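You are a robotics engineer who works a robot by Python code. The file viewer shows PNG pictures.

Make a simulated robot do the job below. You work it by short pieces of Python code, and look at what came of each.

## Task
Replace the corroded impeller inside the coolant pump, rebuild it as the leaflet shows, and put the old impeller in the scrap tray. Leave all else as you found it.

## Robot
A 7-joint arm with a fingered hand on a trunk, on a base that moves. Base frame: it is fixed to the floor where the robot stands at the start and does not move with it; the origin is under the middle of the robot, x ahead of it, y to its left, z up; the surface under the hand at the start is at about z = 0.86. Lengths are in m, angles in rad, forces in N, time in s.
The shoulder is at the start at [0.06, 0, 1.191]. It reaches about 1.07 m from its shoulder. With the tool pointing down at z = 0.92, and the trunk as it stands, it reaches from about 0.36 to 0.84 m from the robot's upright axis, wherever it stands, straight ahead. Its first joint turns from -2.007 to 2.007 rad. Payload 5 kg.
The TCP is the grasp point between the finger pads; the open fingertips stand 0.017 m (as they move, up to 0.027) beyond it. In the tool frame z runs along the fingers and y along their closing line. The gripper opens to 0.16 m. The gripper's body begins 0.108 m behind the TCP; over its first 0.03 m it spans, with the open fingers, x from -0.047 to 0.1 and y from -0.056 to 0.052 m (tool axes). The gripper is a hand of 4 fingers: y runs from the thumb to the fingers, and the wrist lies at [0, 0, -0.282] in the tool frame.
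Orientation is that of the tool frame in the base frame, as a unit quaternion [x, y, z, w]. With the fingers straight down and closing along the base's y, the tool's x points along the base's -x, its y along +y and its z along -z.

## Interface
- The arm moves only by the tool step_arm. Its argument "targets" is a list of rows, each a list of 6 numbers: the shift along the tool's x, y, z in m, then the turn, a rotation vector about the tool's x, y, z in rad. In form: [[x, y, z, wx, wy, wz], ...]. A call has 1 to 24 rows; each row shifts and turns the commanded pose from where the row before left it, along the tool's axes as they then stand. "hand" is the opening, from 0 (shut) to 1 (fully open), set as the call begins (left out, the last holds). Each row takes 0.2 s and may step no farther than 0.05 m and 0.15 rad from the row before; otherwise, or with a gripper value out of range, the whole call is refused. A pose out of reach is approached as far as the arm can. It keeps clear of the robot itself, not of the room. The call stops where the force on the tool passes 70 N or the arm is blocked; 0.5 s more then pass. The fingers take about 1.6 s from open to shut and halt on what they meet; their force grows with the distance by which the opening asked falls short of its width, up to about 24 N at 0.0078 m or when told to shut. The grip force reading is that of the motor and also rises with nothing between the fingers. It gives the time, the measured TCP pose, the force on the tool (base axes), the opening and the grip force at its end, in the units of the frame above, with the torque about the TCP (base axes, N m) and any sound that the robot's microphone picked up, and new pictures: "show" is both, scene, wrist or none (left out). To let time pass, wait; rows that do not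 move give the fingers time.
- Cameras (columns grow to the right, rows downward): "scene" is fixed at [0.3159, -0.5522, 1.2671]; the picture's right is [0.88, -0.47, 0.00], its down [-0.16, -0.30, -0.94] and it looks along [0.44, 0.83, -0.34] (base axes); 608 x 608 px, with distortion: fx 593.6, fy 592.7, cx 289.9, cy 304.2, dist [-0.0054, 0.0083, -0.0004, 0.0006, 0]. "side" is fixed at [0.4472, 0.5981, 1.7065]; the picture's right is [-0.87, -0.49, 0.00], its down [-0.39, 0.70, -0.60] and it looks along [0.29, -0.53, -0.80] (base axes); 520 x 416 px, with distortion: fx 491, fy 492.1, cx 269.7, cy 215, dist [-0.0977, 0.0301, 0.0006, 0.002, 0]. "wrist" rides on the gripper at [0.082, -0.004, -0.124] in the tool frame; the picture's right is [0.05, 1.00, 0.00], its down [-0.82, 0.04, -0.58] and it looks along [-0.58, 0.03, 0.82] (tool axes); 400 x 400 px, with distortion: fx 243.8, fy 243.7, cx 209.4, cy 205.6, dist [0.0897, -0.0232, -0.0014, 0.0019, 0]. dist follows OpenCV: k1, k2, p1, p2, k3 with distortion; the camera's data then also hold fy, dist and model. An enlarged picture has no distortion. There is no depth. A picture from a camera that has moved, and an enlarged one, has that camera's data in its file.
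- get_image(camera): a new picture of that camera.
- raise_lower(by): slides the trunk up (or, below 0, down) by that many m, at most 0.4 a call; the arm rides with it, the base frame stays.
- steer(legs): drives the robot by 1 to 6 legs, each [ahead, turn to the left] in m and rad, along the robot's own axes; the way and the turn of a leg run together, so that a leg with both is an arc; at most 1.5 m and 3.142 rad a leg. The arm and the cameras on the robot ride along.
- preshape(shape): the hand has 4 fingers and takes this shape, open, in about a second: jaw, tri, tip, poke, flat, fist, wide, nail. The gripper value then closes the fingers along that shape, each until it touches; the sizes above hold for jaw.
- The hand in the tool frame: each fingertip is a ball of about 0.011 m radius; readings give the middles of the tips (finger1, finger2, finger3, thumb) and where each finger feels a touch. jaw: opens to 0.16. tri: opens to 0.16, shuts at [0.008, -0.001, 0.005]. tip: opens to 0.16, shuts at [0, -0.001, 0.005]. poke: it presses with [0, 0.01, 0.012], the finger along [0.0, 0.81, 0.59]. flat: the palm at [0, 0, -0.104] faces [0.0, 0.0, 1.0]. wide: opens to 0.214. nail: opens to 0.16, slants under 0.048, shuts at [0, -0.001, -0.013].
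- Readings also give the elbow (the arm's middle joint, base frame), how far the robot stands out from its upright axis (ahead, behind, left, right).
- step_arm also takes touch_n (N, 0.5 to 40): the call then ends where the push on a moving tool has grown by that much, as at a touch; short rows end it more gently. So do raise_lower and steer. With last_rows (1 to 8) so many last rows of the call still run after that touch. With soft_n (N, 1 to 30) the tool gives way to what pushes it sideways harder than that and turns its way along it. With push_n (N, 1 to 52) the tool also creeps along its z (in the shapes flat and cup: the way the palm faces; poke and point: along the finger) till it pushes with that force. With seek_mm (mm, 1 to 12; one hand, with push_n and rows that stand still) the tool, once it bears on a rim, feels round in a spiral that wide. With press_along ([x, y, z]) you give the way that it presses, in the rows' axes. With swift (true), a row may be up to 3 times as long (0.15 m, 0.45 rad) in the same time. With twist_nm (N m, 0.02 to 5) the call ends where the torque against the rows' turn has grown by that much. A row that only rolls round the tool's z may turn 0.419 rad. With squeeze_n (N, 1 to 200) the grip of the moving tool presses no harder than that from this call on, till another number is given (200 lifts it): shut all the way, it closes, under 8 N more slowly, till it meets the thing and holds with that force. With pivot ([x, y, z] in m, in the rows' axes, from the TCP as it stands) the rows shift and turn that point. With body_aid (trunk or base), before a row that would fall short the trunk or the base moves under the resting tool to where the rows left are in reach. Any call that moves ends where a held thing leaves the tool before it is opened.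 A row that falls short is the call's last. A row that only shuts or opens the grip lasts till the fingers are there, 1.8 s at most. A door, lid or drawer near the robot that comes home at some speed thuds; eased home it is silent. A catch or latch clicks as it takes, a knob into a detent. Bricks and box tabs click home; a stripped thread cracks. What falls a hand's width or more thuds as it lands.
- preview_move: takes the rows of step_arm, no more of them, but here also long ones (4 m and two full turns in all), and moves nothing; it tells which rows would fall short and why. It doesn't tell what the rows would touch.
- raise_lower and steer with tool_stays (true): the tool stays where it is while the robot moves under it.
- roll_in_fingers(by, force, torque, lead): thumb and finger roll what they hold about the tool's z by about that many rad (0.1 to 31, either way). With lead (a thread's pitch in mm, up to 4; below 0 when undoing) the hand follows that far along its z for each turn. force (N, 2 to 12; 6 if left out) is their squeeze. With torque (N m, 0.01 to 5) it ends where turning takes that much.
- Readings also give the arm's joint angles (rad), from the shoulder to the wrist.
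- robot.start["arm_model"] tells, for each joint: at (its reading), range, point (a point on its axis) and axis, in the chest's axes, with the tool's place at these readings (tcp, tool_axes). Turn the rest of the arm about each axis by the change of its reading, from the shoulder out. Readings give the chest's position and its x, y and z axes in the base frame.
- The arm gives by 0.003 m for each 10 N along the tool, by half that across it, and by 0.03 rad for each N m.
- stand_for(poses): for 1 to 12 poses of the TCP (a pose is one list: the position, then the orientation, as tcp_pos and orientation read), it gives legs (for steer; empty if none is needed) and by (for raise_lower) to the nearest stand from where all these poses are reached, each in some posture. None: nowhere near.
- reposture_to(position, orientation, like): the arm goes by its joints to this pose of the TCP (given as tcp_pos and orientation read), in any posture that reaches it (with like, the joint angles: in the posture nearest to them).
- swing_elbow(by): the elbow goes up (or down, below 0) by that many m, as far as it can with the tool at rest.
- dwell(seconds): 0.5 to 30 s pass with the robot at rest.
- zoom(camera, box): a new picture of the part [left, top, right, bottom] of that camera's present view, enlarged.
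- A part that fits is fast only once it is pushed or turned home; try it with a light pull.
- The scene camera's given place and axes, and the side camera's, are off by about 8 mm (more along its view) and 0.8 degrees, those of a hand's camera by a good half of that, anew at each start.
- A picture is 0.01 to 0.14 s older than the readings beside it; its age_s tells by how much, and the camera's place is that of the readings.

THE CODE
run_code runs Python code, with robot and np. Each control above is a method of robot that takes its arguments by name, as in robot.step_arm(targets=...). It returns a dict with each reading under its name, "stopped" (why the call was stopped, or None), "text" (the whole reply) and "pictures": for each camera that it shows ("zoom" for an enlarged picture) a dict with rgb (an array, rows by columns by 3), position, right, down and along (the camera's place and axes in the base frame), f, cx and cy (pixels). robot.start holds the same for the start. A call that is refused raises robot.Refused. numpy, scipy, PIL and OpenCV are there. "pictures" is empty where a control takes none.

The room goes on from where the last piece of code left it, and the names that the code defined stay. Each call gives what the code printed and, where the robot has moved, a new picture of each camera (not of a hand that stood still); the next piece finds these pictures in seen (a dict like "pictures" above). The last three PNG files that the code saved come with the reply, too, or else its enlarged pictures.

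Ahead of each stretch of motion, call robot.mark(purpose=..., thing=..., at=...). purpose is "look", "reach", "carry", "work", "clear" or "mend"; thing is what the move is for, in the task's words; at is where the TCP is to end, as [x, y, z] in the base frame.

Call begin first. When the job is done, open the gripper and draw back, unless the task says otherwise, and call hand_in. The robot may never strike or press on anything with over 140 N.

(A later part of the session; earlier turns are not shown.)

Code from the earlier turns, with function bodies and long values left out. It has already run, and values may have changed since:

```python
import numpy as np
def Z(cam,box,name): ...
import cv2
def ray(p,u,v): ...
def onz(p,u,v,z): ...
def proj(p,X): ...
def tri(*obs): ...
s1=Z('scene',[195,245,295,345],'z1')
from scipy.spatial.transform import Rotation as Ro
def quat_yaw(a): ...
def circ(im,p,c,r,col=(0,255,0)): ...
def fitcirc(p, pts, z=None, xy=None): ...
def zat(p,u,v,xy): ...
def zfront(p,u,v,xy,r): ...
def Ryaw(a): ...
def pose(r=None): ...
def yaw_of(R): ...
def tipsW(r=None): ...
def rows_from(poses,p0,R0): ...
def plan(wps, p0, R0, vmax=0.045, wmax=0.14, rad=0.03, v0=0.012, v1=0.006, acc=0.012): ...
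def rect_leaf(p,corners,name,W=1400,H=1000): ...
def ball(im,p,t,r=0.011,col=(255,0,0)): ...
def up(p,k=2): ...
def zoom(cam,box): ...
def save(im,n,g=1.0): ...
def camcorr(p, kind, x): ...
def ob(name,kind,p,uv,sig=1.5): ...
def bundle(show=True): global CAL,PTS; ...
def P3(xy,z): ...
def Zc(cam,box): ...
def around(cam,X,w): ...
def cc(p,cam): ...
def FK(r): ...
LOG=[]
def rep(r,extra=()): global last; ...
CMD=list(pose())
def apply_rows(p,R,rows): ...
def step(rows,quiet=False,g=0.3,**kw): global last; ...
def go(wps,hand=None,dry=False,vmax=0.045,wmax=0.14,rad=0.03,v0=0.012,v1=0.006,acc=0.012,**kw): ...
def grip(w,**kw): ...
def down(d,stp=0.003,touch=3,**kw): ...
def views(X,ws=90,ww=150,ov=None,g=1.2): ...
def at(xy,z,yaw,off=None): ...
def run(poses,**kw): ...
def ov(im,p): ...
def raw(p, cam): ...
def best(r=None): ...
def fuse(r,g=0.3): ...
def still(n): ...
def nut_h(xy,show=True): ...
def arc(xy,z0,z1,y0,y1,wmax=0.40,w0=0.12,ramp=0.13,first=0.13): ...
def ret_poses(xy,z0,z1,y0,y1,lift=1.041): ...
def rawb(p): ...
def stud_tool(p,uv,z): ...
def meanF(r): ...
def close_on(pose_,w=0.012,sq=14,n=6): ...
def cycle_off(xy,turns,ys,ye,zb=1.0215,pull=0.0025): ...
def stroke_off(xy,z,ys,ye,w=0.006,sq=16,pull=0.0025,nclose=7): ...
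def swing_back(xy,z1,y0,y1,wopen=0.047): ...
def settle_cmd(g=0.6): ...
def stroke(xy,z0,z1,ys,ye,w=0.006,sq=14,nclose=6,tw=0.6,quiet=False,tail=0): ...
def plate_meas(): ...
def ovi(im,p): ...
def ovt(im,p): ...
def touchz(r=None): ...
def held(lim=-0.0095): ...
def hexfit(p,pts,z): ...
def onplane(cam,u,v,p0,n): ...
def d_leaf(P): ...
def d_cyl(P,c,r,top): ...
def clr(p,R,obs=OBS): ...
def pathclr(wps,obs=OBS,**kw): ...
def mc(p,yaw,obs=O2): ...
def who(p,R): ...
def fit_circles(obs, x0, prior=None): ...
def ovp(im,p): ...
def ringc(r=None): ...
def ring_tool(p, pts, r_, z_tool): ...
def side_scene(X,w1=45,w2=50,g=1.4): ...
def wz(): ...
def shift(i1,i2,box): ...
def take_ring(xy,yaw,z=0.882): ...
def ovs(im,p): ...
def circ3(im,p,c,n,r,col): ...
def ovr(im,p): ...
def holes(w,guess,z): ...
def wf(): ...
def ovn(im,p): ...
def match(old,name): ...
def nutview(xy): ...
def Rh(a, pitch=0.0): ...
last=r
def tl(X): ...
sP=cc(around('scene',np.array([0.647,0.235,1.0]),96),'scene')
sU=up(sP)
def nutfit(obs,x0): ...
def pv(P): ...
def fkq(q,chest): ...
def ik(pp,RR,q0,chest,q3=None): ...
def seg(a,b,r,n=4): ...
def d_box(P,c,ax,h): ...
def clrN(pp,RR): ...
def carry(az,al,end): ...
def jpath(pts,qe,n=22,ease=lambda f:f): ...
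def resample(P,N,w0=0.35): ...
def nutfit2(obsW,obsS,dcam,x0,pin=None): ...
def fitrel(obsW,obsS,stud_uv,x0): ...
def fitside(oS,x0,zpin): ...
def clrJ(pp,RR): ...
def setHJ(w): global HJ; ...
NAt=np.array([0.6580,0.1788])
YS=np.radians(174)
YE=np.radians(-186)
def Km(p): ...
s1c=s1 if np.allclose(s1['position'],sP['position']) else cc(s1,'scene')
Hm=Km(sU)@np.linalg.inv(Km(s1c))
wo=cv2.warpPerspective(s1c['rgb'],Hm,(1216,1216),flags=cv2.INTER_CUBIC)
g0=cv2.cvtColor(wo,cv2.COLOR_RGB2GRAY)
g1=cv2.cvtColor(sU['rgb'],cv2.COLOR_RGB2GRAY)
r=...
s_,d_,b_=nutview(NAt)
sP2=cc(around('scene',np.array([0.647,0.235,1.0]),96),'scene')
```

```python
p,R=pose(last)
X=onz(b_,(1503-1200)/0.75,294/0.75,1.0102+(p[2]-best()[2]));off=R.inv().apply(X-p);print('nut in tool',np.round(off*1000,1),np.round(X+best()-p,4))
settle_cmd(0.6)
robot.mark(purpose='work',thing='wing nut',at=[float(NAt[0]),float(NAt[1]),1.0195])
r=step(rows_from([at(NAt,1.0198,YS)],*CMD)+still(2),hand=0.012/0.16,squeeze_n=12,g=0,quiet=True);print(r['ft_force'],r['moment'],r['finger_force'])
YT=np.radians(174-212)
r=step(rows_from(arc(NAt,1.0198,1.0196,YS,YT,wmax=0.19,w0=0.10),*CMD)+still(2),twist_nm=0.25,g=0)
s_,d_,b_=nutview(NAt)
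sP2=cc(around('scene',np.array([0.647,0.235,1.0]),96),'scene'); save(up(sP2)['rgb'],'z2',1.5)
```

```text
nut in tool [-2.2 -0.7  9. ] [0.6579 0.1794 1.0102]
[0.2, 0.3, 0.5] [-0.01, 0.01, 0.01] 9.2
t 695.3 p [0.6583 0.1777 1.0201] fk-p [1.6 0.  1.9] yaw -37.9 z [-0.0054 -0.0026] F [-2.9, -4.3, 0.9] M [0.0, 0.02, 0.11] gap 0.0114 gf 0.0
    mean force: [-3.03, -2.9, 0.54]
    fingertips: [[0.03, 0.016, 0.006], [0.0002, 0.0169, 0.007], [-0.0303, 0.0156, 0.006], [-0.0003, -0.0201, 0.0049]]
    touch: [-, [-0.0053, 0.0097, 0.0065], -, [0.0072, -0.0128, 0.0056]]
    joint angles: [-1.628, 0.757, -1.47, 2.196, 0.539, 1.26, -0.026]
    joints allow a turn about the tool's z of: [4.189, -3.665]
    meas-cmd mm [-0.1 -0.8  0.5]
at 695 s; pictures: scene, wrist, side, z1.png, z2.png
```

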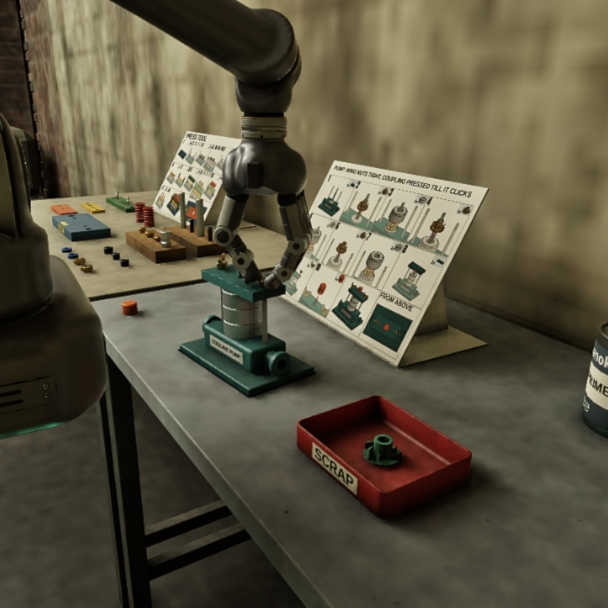

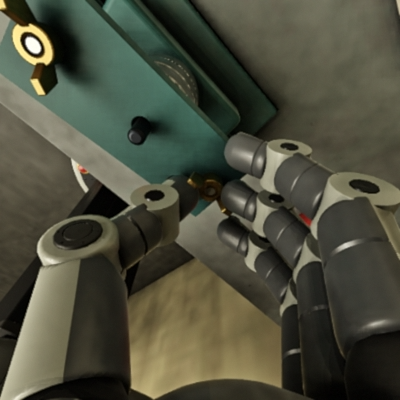

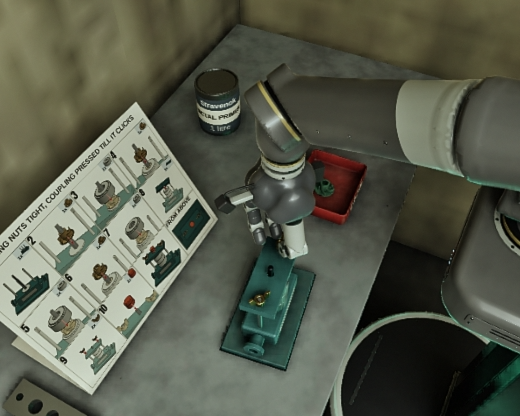

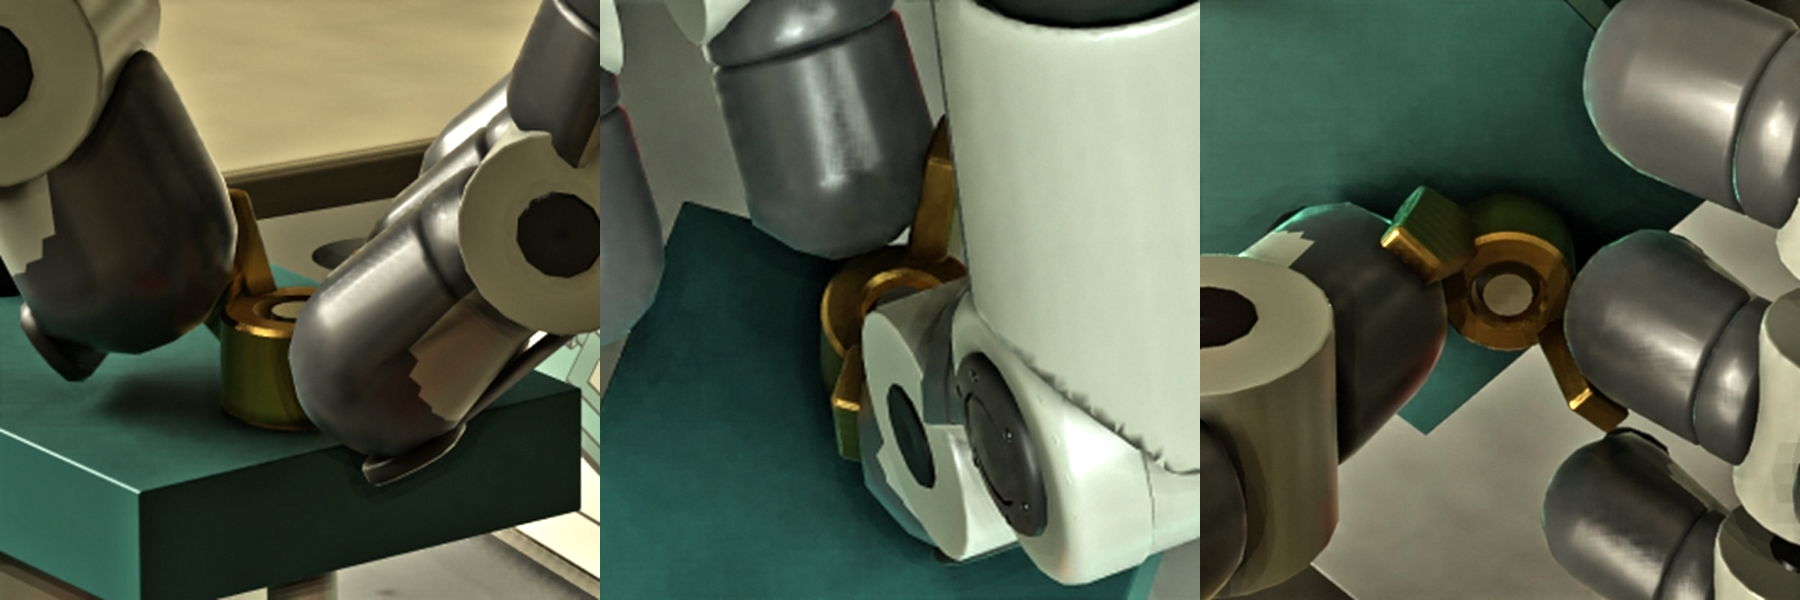

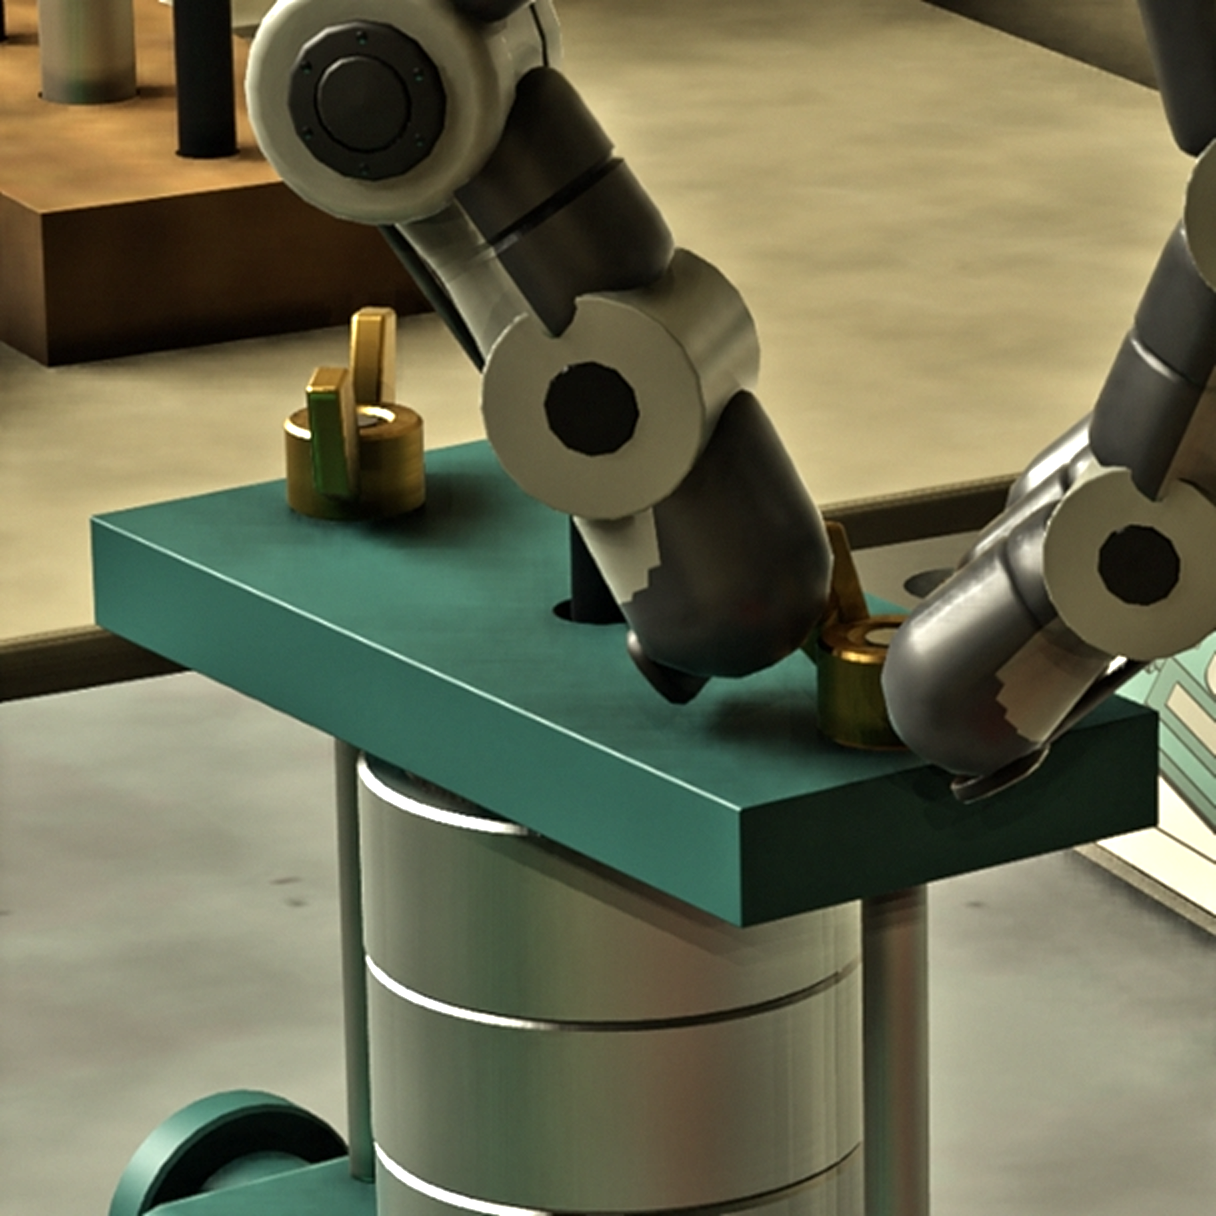

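```python
def wing_angle(b,a,c_,z=1.0205):
    A_=onz(b,*a,z);B_=onz(b,*c_,z);v=A_-B_;return np.degrees(np.arctan2(v[1],v[0]))%180
print('wings',wing_angle(b_,((1392-1200)/0.75,238/0.75),((1592-1200)/0.75,415/0.75)))
robot.mark(purpose='work',thing='wing nut',at=[float(NAt[0]),float(NAt[1]),1.0195])
# lean the tool axis a little toward where the side force pushes it
CMD[0][:2]-=np.array([-3.0,-3.2])*0.00012
ycur=YT
def tighten(xy,ycur,deg,tw,z=1.0196,n=4,**kw):
    y1=ycur-np.radians(deg)
    r=step(rows_from([at(xy,z,ycur+(y1-ycur)*f) for f in np.linspace(0,1,n+1)[1:]],*CMD)+still(1),twist_nm=tw,g=0,**kw)
    return r,(y1 if not r['stopped'] else ycur-((ycur-yaw_of(pose(r)[1]))%(2*np.pi)))
r,ycur=tighten(NAt,ycur,24,0.15,hand=0.0085/0.16,squeeze_n=18)
s_,d_,b_=nutview(NAt)
```

```text
wings 97.85644137127292
t 696.7 p [0.6568 0.1794 1.0197] fk-p [ 1.8 -1.   1.3] yaw -61.8 z [-0.0019 -0.0005] F [-2.5, 1.7, 0.7] M [-0.02, -0.03, 0.15] gap 0.0107 gf 6.6
    fingertips: [[0.0303, 0.0123, 0.0048], [0.0002, 0.0169, 0.007], [-0.0304, 0.0117, 0.0047], [0.0, -0.0172, 0.0043]]
    touch: [-, [-0.0048, 0.0104, 0.008], -, [0.0082, -0.0104, 0.005]]
    joint angles: [-1.646, 0.881, -1.543, 2.204, 0.604, 1.377, 0.262]
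    joints allow a turn about the tool's z of: [3.84, -4.189]
    meas-cmd mm [-1.4  1.   0.1]
at 697 s; pictures: scene, wrist, side, z1.png
```

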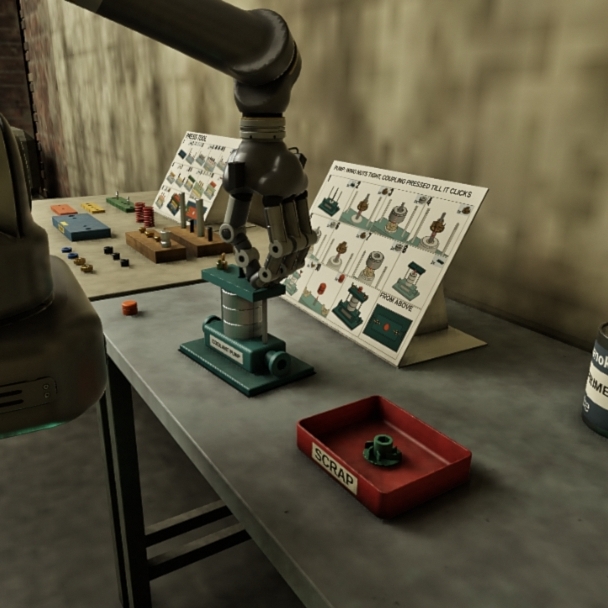

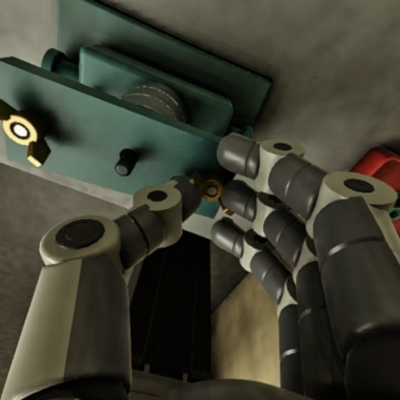

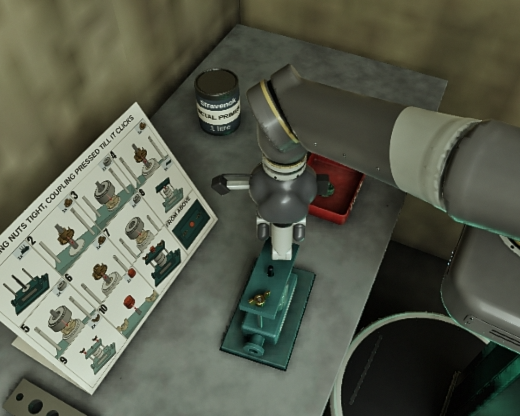

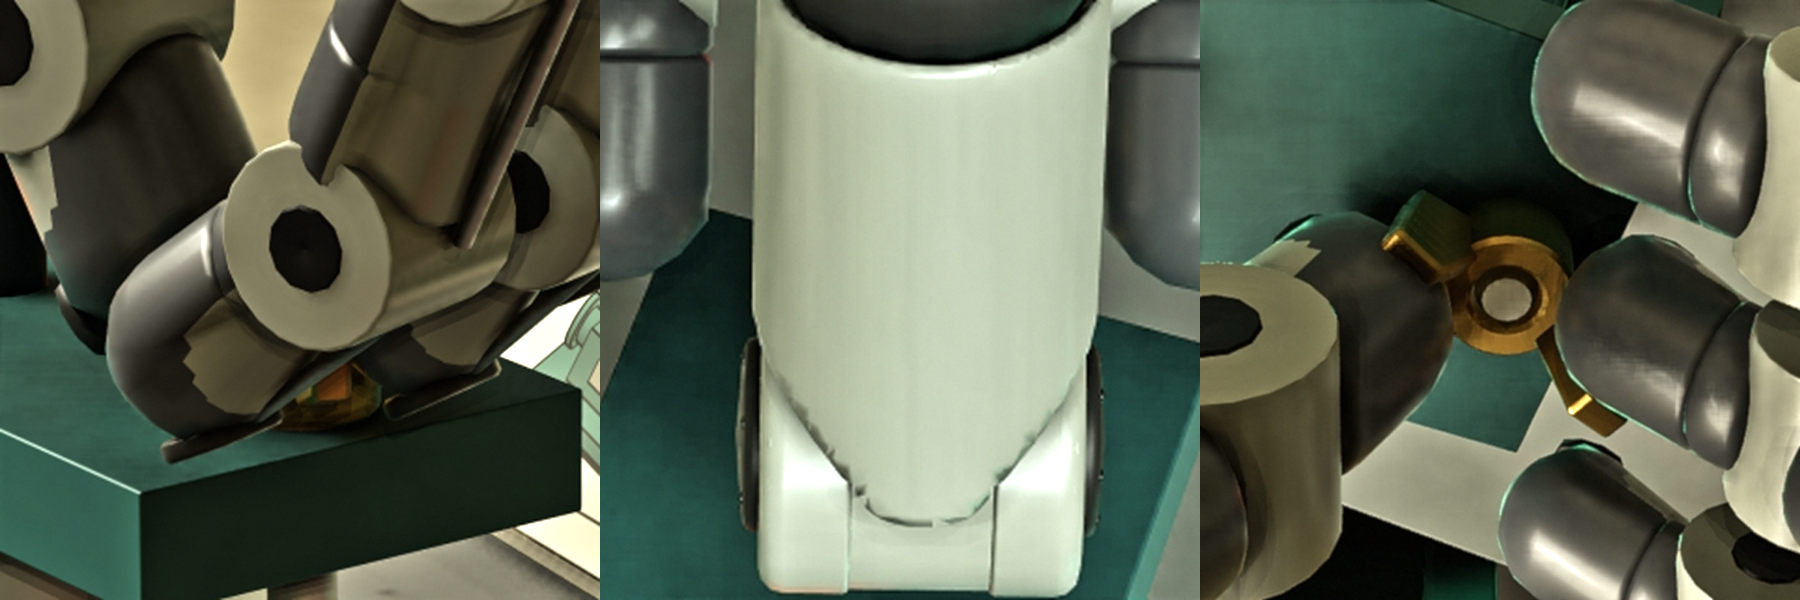

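```python
r,ycur=tighten(NAt,ycur,45,0.13,n=8)
print([l for l in r['text'].split('\n') if 'hear' in l or 'sound' in l], r.get('sound'))
s_,d_,b_=nutview(NAt)
sP2=cc(around('scene',np.array([0.647,0.235,1.0]),96),'scene'); save(up(sP2)['rgb'],'z2',1.5)
```

```text
t 699.7 p [0.657  0.1788 1.0211] fk-p [0.5 1.9 0. ] yaw -105.2 z [ 0.0012 -0.0062] F [-0.2, 0.1, 0.1] M [-0.04, 0.05, 0.22] gap 0.0106 gf 7.2
    fingertips: [[0.0303, 0.0123, 0.0048], [0.0002, 0.0169, 0.007], [-0.0304, 0.0117, 0.0047], [0.0, -0.0172, 0.0043]]
    touch: [-, [-0.0057, 0.012, 0.0071], -, [0.0081, -0.0121, 0.0036]]
    joint angles: [-1.641, 1.093, -1.639, 2.201, 0.658, 1.606, 0.829]
    joints allow a turn about the tool's z of: [3.142, -4.887]
    stopped in row 9: the torque grew by the amount asked; the commanded pose is now the measured one
    meas-cmd mm [-0.9  0.5  1.5]
[] None
at 700 s; pictures: scene, wrist, side, z1.png, z2.png
```

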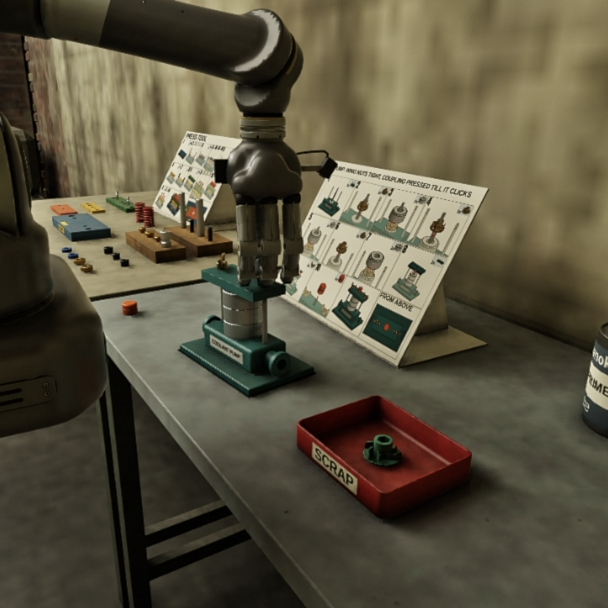

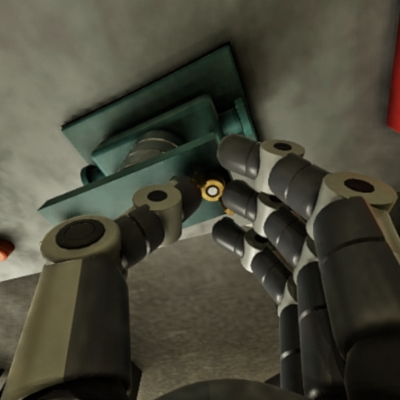

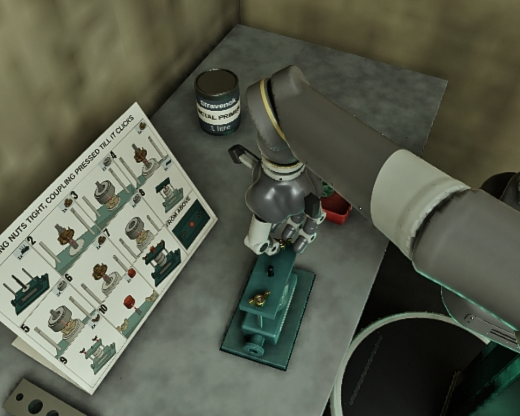

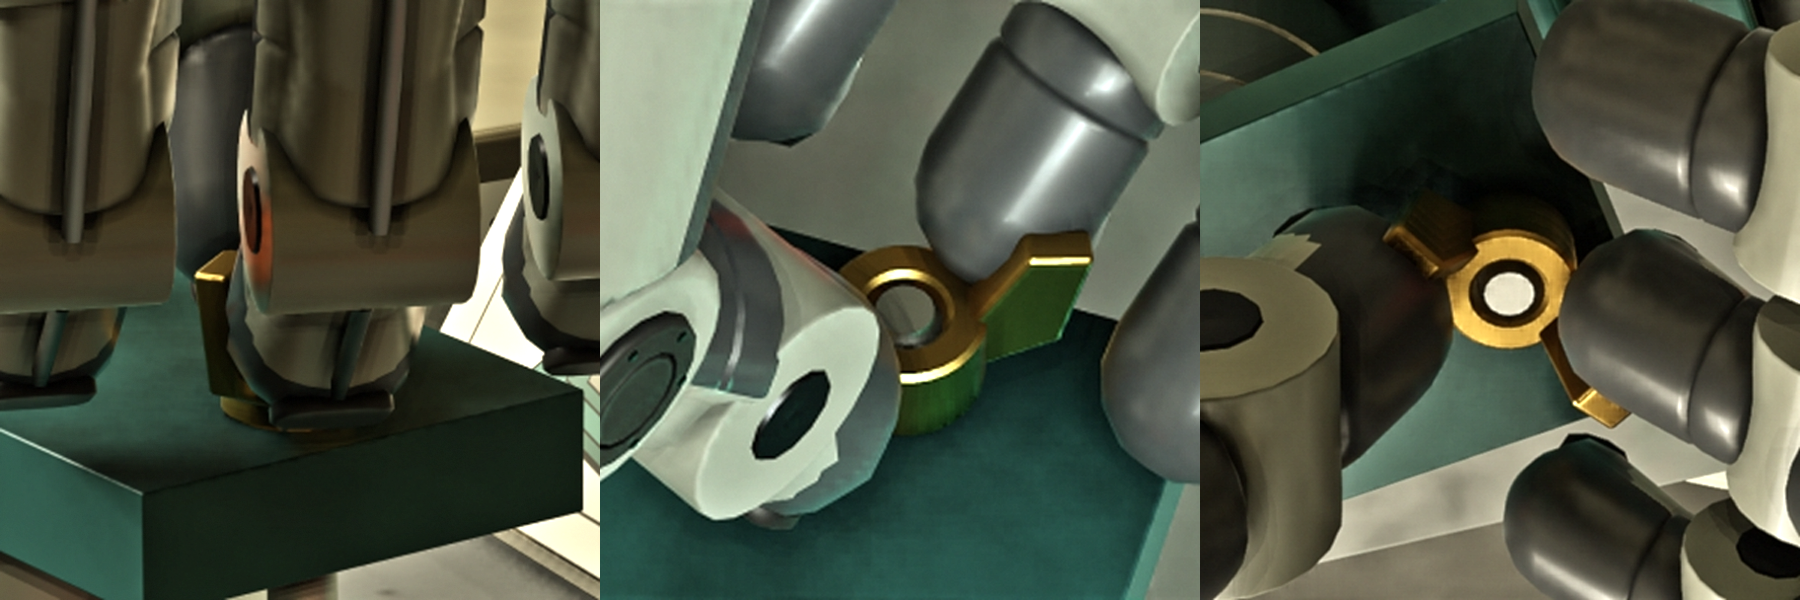

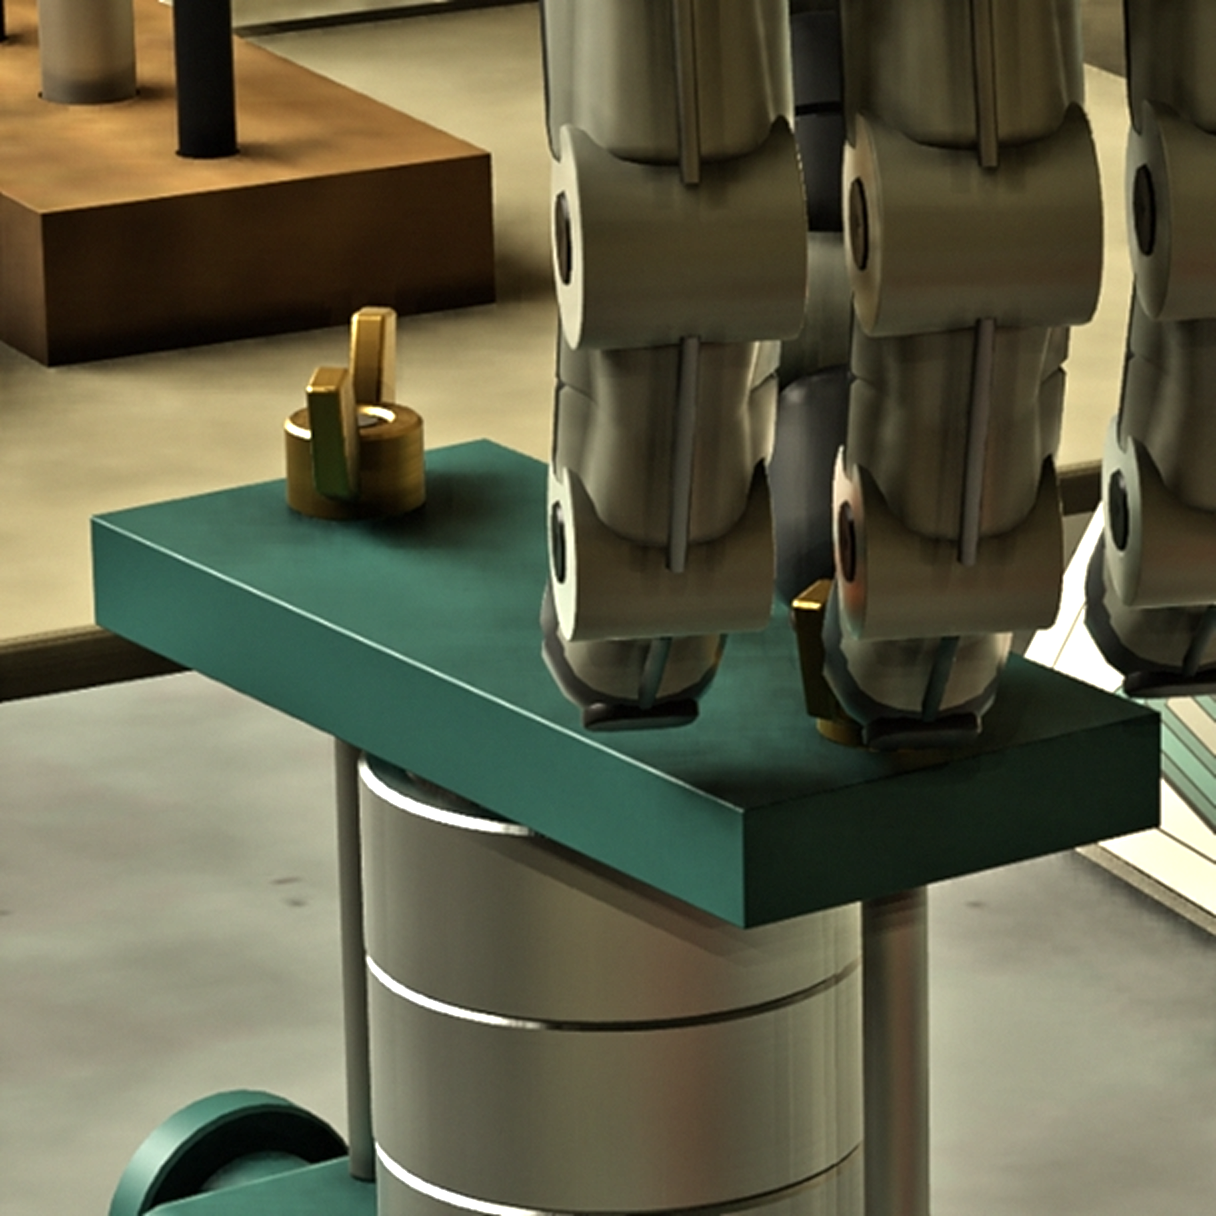

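```python
for L in LOG:
    if L['clock']<150 and L['tcp_pos'][2]<1.035 and L['tcp_pos'][2]>1.0: print(L['clock'],L['shape'],L['tcp_pos'],round(np.degrees(yaw_of(Ro.from_quat(L['orientation'])))),L['ft_force'],L['moment'][2],L['finger_gap'],L['finger_force'],(L['stopped'] or '')[:40],[l for l in L['text'].split('\n') if any(w in l for w in ('roll','heard','sound','click'))])
print(set(k for L in LOG for k in L))
print([(L['clock'],l) for L in LOG for l in L['text'].split('\n') if any(w in l for w in ('heard','sound','click','thud','crack'))])
```

```text
23.1 jaw [0.6378, 0.2894, 1.0164] 11 [0.2, 0.8, 1.8] 0.04 0.0334 0.0  []
24.2 jaw [0.6338, 0.289, 1.0154] 10 [-9.2, -1.7, 1.8] -0.03 0.0197 23.8  []
25.4 jaw [0.6333, 0.2889, 1.0159] 10 [-7.6, -1.2, -1.8] -0.02 0.0199 24.0  []
27.9 jaw [0.6329, 0.2875, 1.0174] 10 [-1.4, 0.7, 4.3] -0.03 0.0474 0.0  []
31.9 jaw [0.6342, 0.2881, 1.0201] -80 [-0.3, 0.4, 0.6] -0.01 0.0464 0.0  []
32.4 jaw [0.6382, 0.2866, 1.0227] -80 [1.1, 1.4, -0.5] -0.01 0.0464 0.0  []
33.7 jaw [0.6383, 0.2866, 1.0231] -80 [-0.9, -0.3, -0.4] 0.0 0.0272 0.1  []
35.1 jaw [0.6374, 0.2906, 1.0214] -51 [-2.6, 5.6, -0.1] -0.02 0.0212 24.4  []
38.4 jaw [0.6388, 0.2876, 1.0221] -170 [2.0, 1.9, 0.4] -0.01 0.0167 23.8  []
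39.9 jaw [0.6373, 0.288, 1.0239] -170 [-0.6, -0.6, -0.3] -0.01 0.0474 0.0  []
43.4 jaw [0.6393, 0.2901, 1.023] 8 [0.1, -0.5, -0.1] -0.03 0.0471 0.0  []
45.0 jaw [0.6363, 0.2894, 1.0226] 8 [-3.2, -1.6, -0.8] -0.03 0.0253 13.2  []
48.3 jaw [0.6373, 0.2911, 1.025] -138 [3.9, 3.1, -1.7] -0.02 0.0245 14.4  []
49.4 jaw [0.6358, 0.2884, 1.0217] -138 [0.6, 0.4, -0.3] -0.02 0.0462 0.0  []
54.1 jaw [0.6373, 0.2882, 1.0227] -138 [0.4, 0.0, 0.1] -0.01 0.0474 0.2  []
55.5 jaw [0.638, 0.291, 1.0228] -138 [2.7, 0.9, 0.7] -0.05 0.0295 14.4  []
60.0 jaw [0.6374, 0.2906, 1.0256] -138 [4.3, 2.0, -7.5] -0.07 0.0294 13.5  []
61.1 jaw [0.6361, 0.29, 1.0267] -138 [0.7, 0.1, -0.7] 0.01 0.049 0.1  []
66.0 jaw [0.6352, 0.291, 1.0244] -138 [-0.6, -0.5, -0.5] -0.01 0.0479 0.0  []
67.3 jaw [0.6375, 0.2912, 1.0248] -138 [2.7, 3.8, -0.3] -0.01 0.0292 14.2  []
71.8 jaw [0.6383, 0.2917, 1.0261] -138 [-0.7, 7.4, -4.8] -0.03 0.0274 13.7  []
72.9 jaw [0.638, 0.2891, 1.027] -138 [-0.8, -0.1, 0.5] 0.0 0.047 0.1  []
77.8 jaw [0.6368, 0.2899, 1.0257] -138 [0.4, 0.5, 0.8] 0.01 0.0473 0.0  []
79.7 jaw [0.6378, 0.2905, 1.0264] -138 [3.4, 2.6, 0.0] 0.03 0.0296 14.4  []
82.3 jaw [0.637, 0.2907, 1.0282] 45 [0.7, -2.6, 0.6] 0.03 0.0114 14.4 stopped in row 11: the held thing left t []
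83.5 jaw [0.6372, 0.2909, 1.0279] 46 [-0.9, 0.7, 0.0] 0.01 0.0472 0.0  []
86.9 jaw [0.6362, 0.2895, 1.02] -138 [-0.1, -0.7, 0.0] -0.01 0.0472 0.0  []
88.8 jaw [0.639, 0.2907, 1.0198] -137 [3.3, 2.4, 0.4] 0.01 0.01 14.2  []
93.7 jaw [0.6366, 0.289, 1.0243] -137 [0.4, 0.3, -0.6] 0.02 0.007 3.2  []
95.0 jaw [0.6365, 0.2887, 1.0243] -137 [-0.6, 0.1, 0.3] 0.0 0.0457 0.1  []
99.7 jaw [0.6373, 0.2895, 1.0203] -137 [-0.4, 0.5, 1.0] 0.0 0.0466 0.1  []
101.8 jaw [0.6371, 0.289, 1.0203] -137 [1.3, 1.3, 0.4] -0.01 0.0104 12.5  []
104.3 jaw [0.6367, 0.2894, 1.0197] 10 [-2.4, 1.3, 0.7] 0.02 0.0083 11.6  []
105.8 jaw [0.6385, 0.2901, 1.0302] 10 [0.3, -0.3, 0.6] -0.04 0.0078 11.8  []
118.8 jaw [0.6578, 0.1795, 1.0219] -148 [0.8, -0.9, 0.2] 0.0 0.0348 0.0  []
120.9 jaw [0.6577, 0.1792, 1.0224] -148 [-1.4, -1.7, 4.4] 0.03 0.0079 5.1  []
122.9 jaw [0.6583, 0.179, 1.0224] -93 [-0.2, 1.0, 5.2] -0.02 0.0078 4.5  []
126.6 jaw [0.6567, 0.1787, 1.0231] -146 [2.1, -1.5, 7.0] -0.05 0.0076 4.6  []
127.6 jaw [0.6551, 0.1787, 1.0184] -146 [0.1, 1.3, 0.3] 0.01 0.0471 0.0  []
132.4 jaw [0.6554, 0.1792, 1.0184] -151 [0.2, -0.3, 0.6] -0.01 0.0473 0.0  []
134.2 jaw [0.6564, 0.1792, 1.0209] -151 [0.2, 1.0, 2.1] 0.04 0.0084 5.2  []
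138.6 jaw [0.6572, 0.1795, 1.0222] -146 [0.8, -3.1, 4.2] -0.04 0.0084 5.1  []
141.3 jaw [0.6584, 0.1795, 1.0188] -146 [-0.2, -0.2, 0.2] 0.04 0.0457 0.0  []
146.1 jaw [0.6568, 0.1806, 1.0207] -151 [-0.3, 0.0, 0.1] -0.02 0.0458 0.1  []
148.0 jaw [0.6579, 0.1775, 1.0195] -151 [2.0, -0.1, 1.6] -0.01 0.0108 4.8  []
{'moment', 'stopped in row 6', 'mean force', 'fingertips', 'stopped in row 23', 'stopped in row 12', 'stopped in row 17', "joints allow a turn about the tool's z of", 'stopped in row 9', 'tcp_pos', 'stands out', 'stopped in row 7', 'orientation', 'elbow', 'heard', 'stopped', 'chest position', 'clock', 'stopped in row 5', 'stopped in row 20', 'stopped in row 8', 'stopped in row 11', 'ft_force', 'stopped in row 3', 'stopped in row 14', 'finger_force', 'stopped in row 4', 'joint angles', 'trunk travel left (down, up)', 'text', 'shape', 'stopped in row 2', 'touch', 'chest axes', 'finger_gap', 'robot x, y, heading', 'stopped in row 10'}
[(181.6, 'heard: thud')]
at 700 s; pictures: none, as the robot has not moved
```

```python
CMD[0],CMD[1]=best(),pose(last)[1]
NBt=np.array([0.6368,0.2884]);YB=np.radians(-58);yA_=yaw_of(CMD[1])
robot.mark(purpose='clear',thing='wing nut',at=[float(NAt[0]),float(NAt[1]),1.05])
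r=step(rows_from([at(NAt,1.0212,yA_+0.05)],*CMD)+still(1),hand=0.030/0.16,g=0.2,quiet=True);print(r['finger_gap'],r['ft_force'],r['moment'])
robot.mark(purpose='reach',thing='wing nut',at=[float(NBt[0]),float(NBt[1]),1.0205])
r=go([at(NAt,1.052,yA_+0.12),at(NBt,1.052,YB),at(NBt,1.042,YB)],rad=0.014,vmax=0.035,v0=0.008,v1=0.005)
p,R=pose(last)
s_,d_,b_=nutview(NBt)
sP2=cc(around('scene',np.array([0.647,0.235,1.0]),96),'scene'); save(up(sP2)['rgb'],'z2',1.5)
```

```text
0.0206 [0.3, 0.0, 0.2] [0.0, 0.01, 0.0]
t 702.9 p [0.6378 0.2883 1.0412] fk-p [ 0.5 -0.2  0.4] yaw -58.2 z [-0.0019 -0.0005] F [-0.5, 0.3, 0.3] M [0.01, -0.03, 0.0] gap 0.0318 gf 0.1
    fingertips: [[0.03, 0.0243, 0.0055], [0.0, 0.0267, 0.0053], [-0.0306, 0.0245, 0.0051], [0.0006, -0.0278, 0.0044]]
    joint angles: [-1.799, 0.913, -1.522, 2.059, 0.56, 1.478, 0.443]
    joints allow a turn about the tool's z of: [3.665, -4.363]
    meas-cmd mm [ 0.7  0.3 -0.8]
at 703 s; pictures: scene, wrist, side, z1.png, z2.png
```

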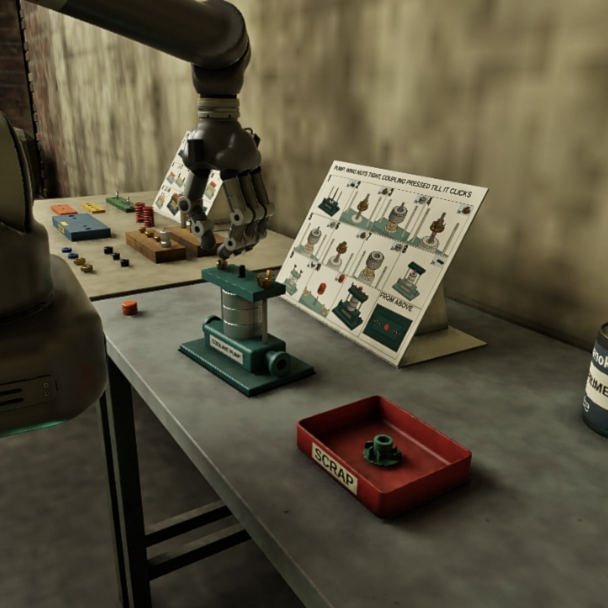

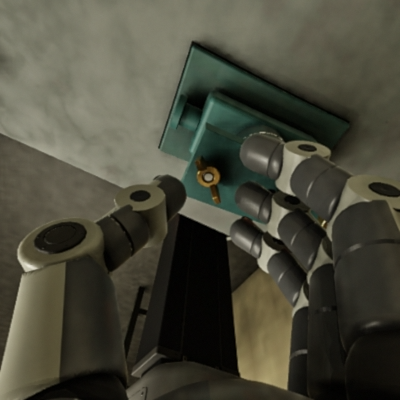

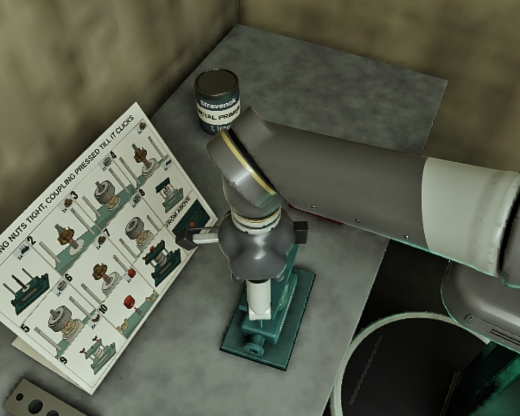

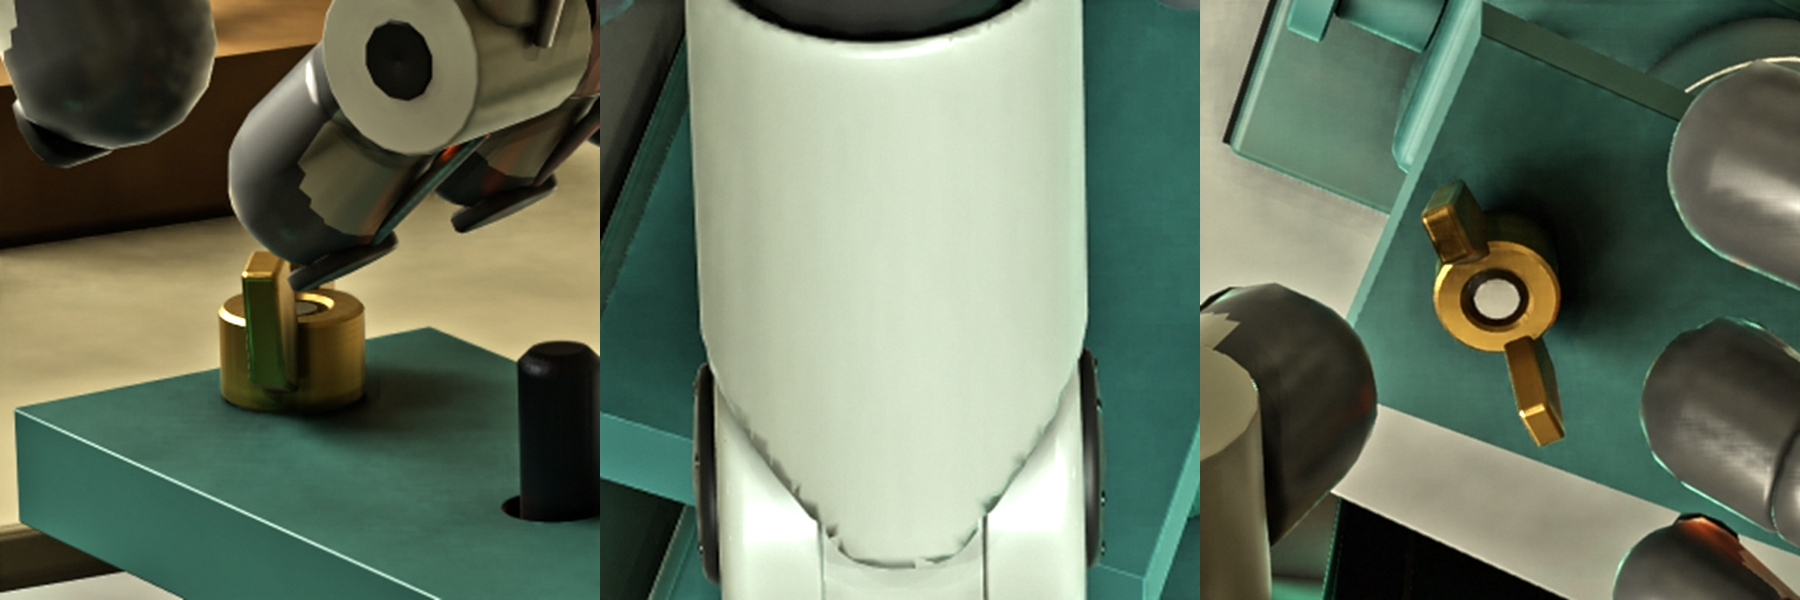

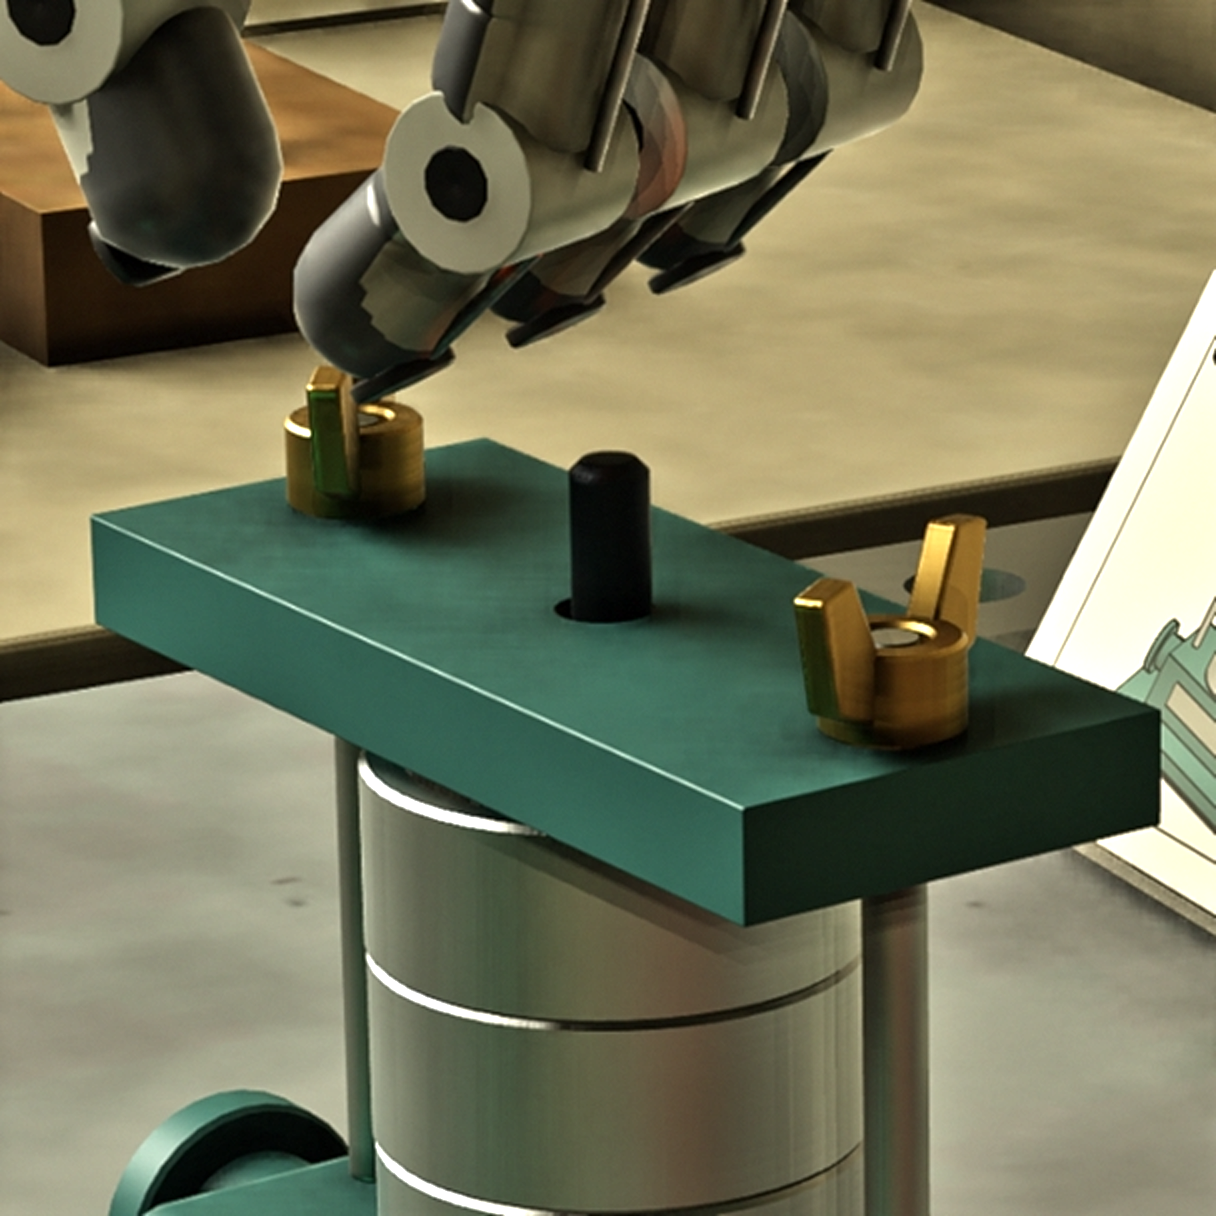

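```python
X=onz(b_,(1497-1200)/0.75,296/0.75,1.0098+(p[2]-best()[2]));off=R.inv().apply(X-p);print('nut in tool',np.round(off*1000,1),np.round(X+best()-p,4))
dxy=R.apply([off[0]*0.5,off[1],0])[:2]
CMD[0][:2]=NBt-dxy;CMD[0][2]=best()[2]
z0=CMD[0][2]
r=run([at(NBt,z0+(1.0202-z0)*f,YB,off=0) for f in (0.2,0.55,0.85,1.0)],g=0.3,touch_n=4)
p,R=pose(last)
s_,d_,b_=nutview(NBt)
```

```text
nut in tool [-1.7 -0.8 31.4] [0.6359 0.288  1.0098]
t 704.2 p [0.6369 0.2877 1.0202] fk-p [0.3 0.4 0.3] yaw -58.2 z [-0.0025  0.0014] F [-0.8, 0.3, 0.3] M [0.03, -0.02, -0.01] gap 0.0318 gf 0.1
    fingertips: [[0.03, 0.0243, 0.0055], [0.0, 0.0267, 0.0053], [-0.0306, 0.0245, 0.0051], [0.0006, -0.0278, 0.0044]]
    joint angles: [-1.784, 0.937, -1.485, 2.079, 0.616, 1.443, 0.435]
    joints allow a turn about the tool's z of: [3.665, -4.363]
    meas-cmd mm [ 0.1 -0.7  0. ]
at 704 s; pictures: scene, wrist, side, z1.png
```

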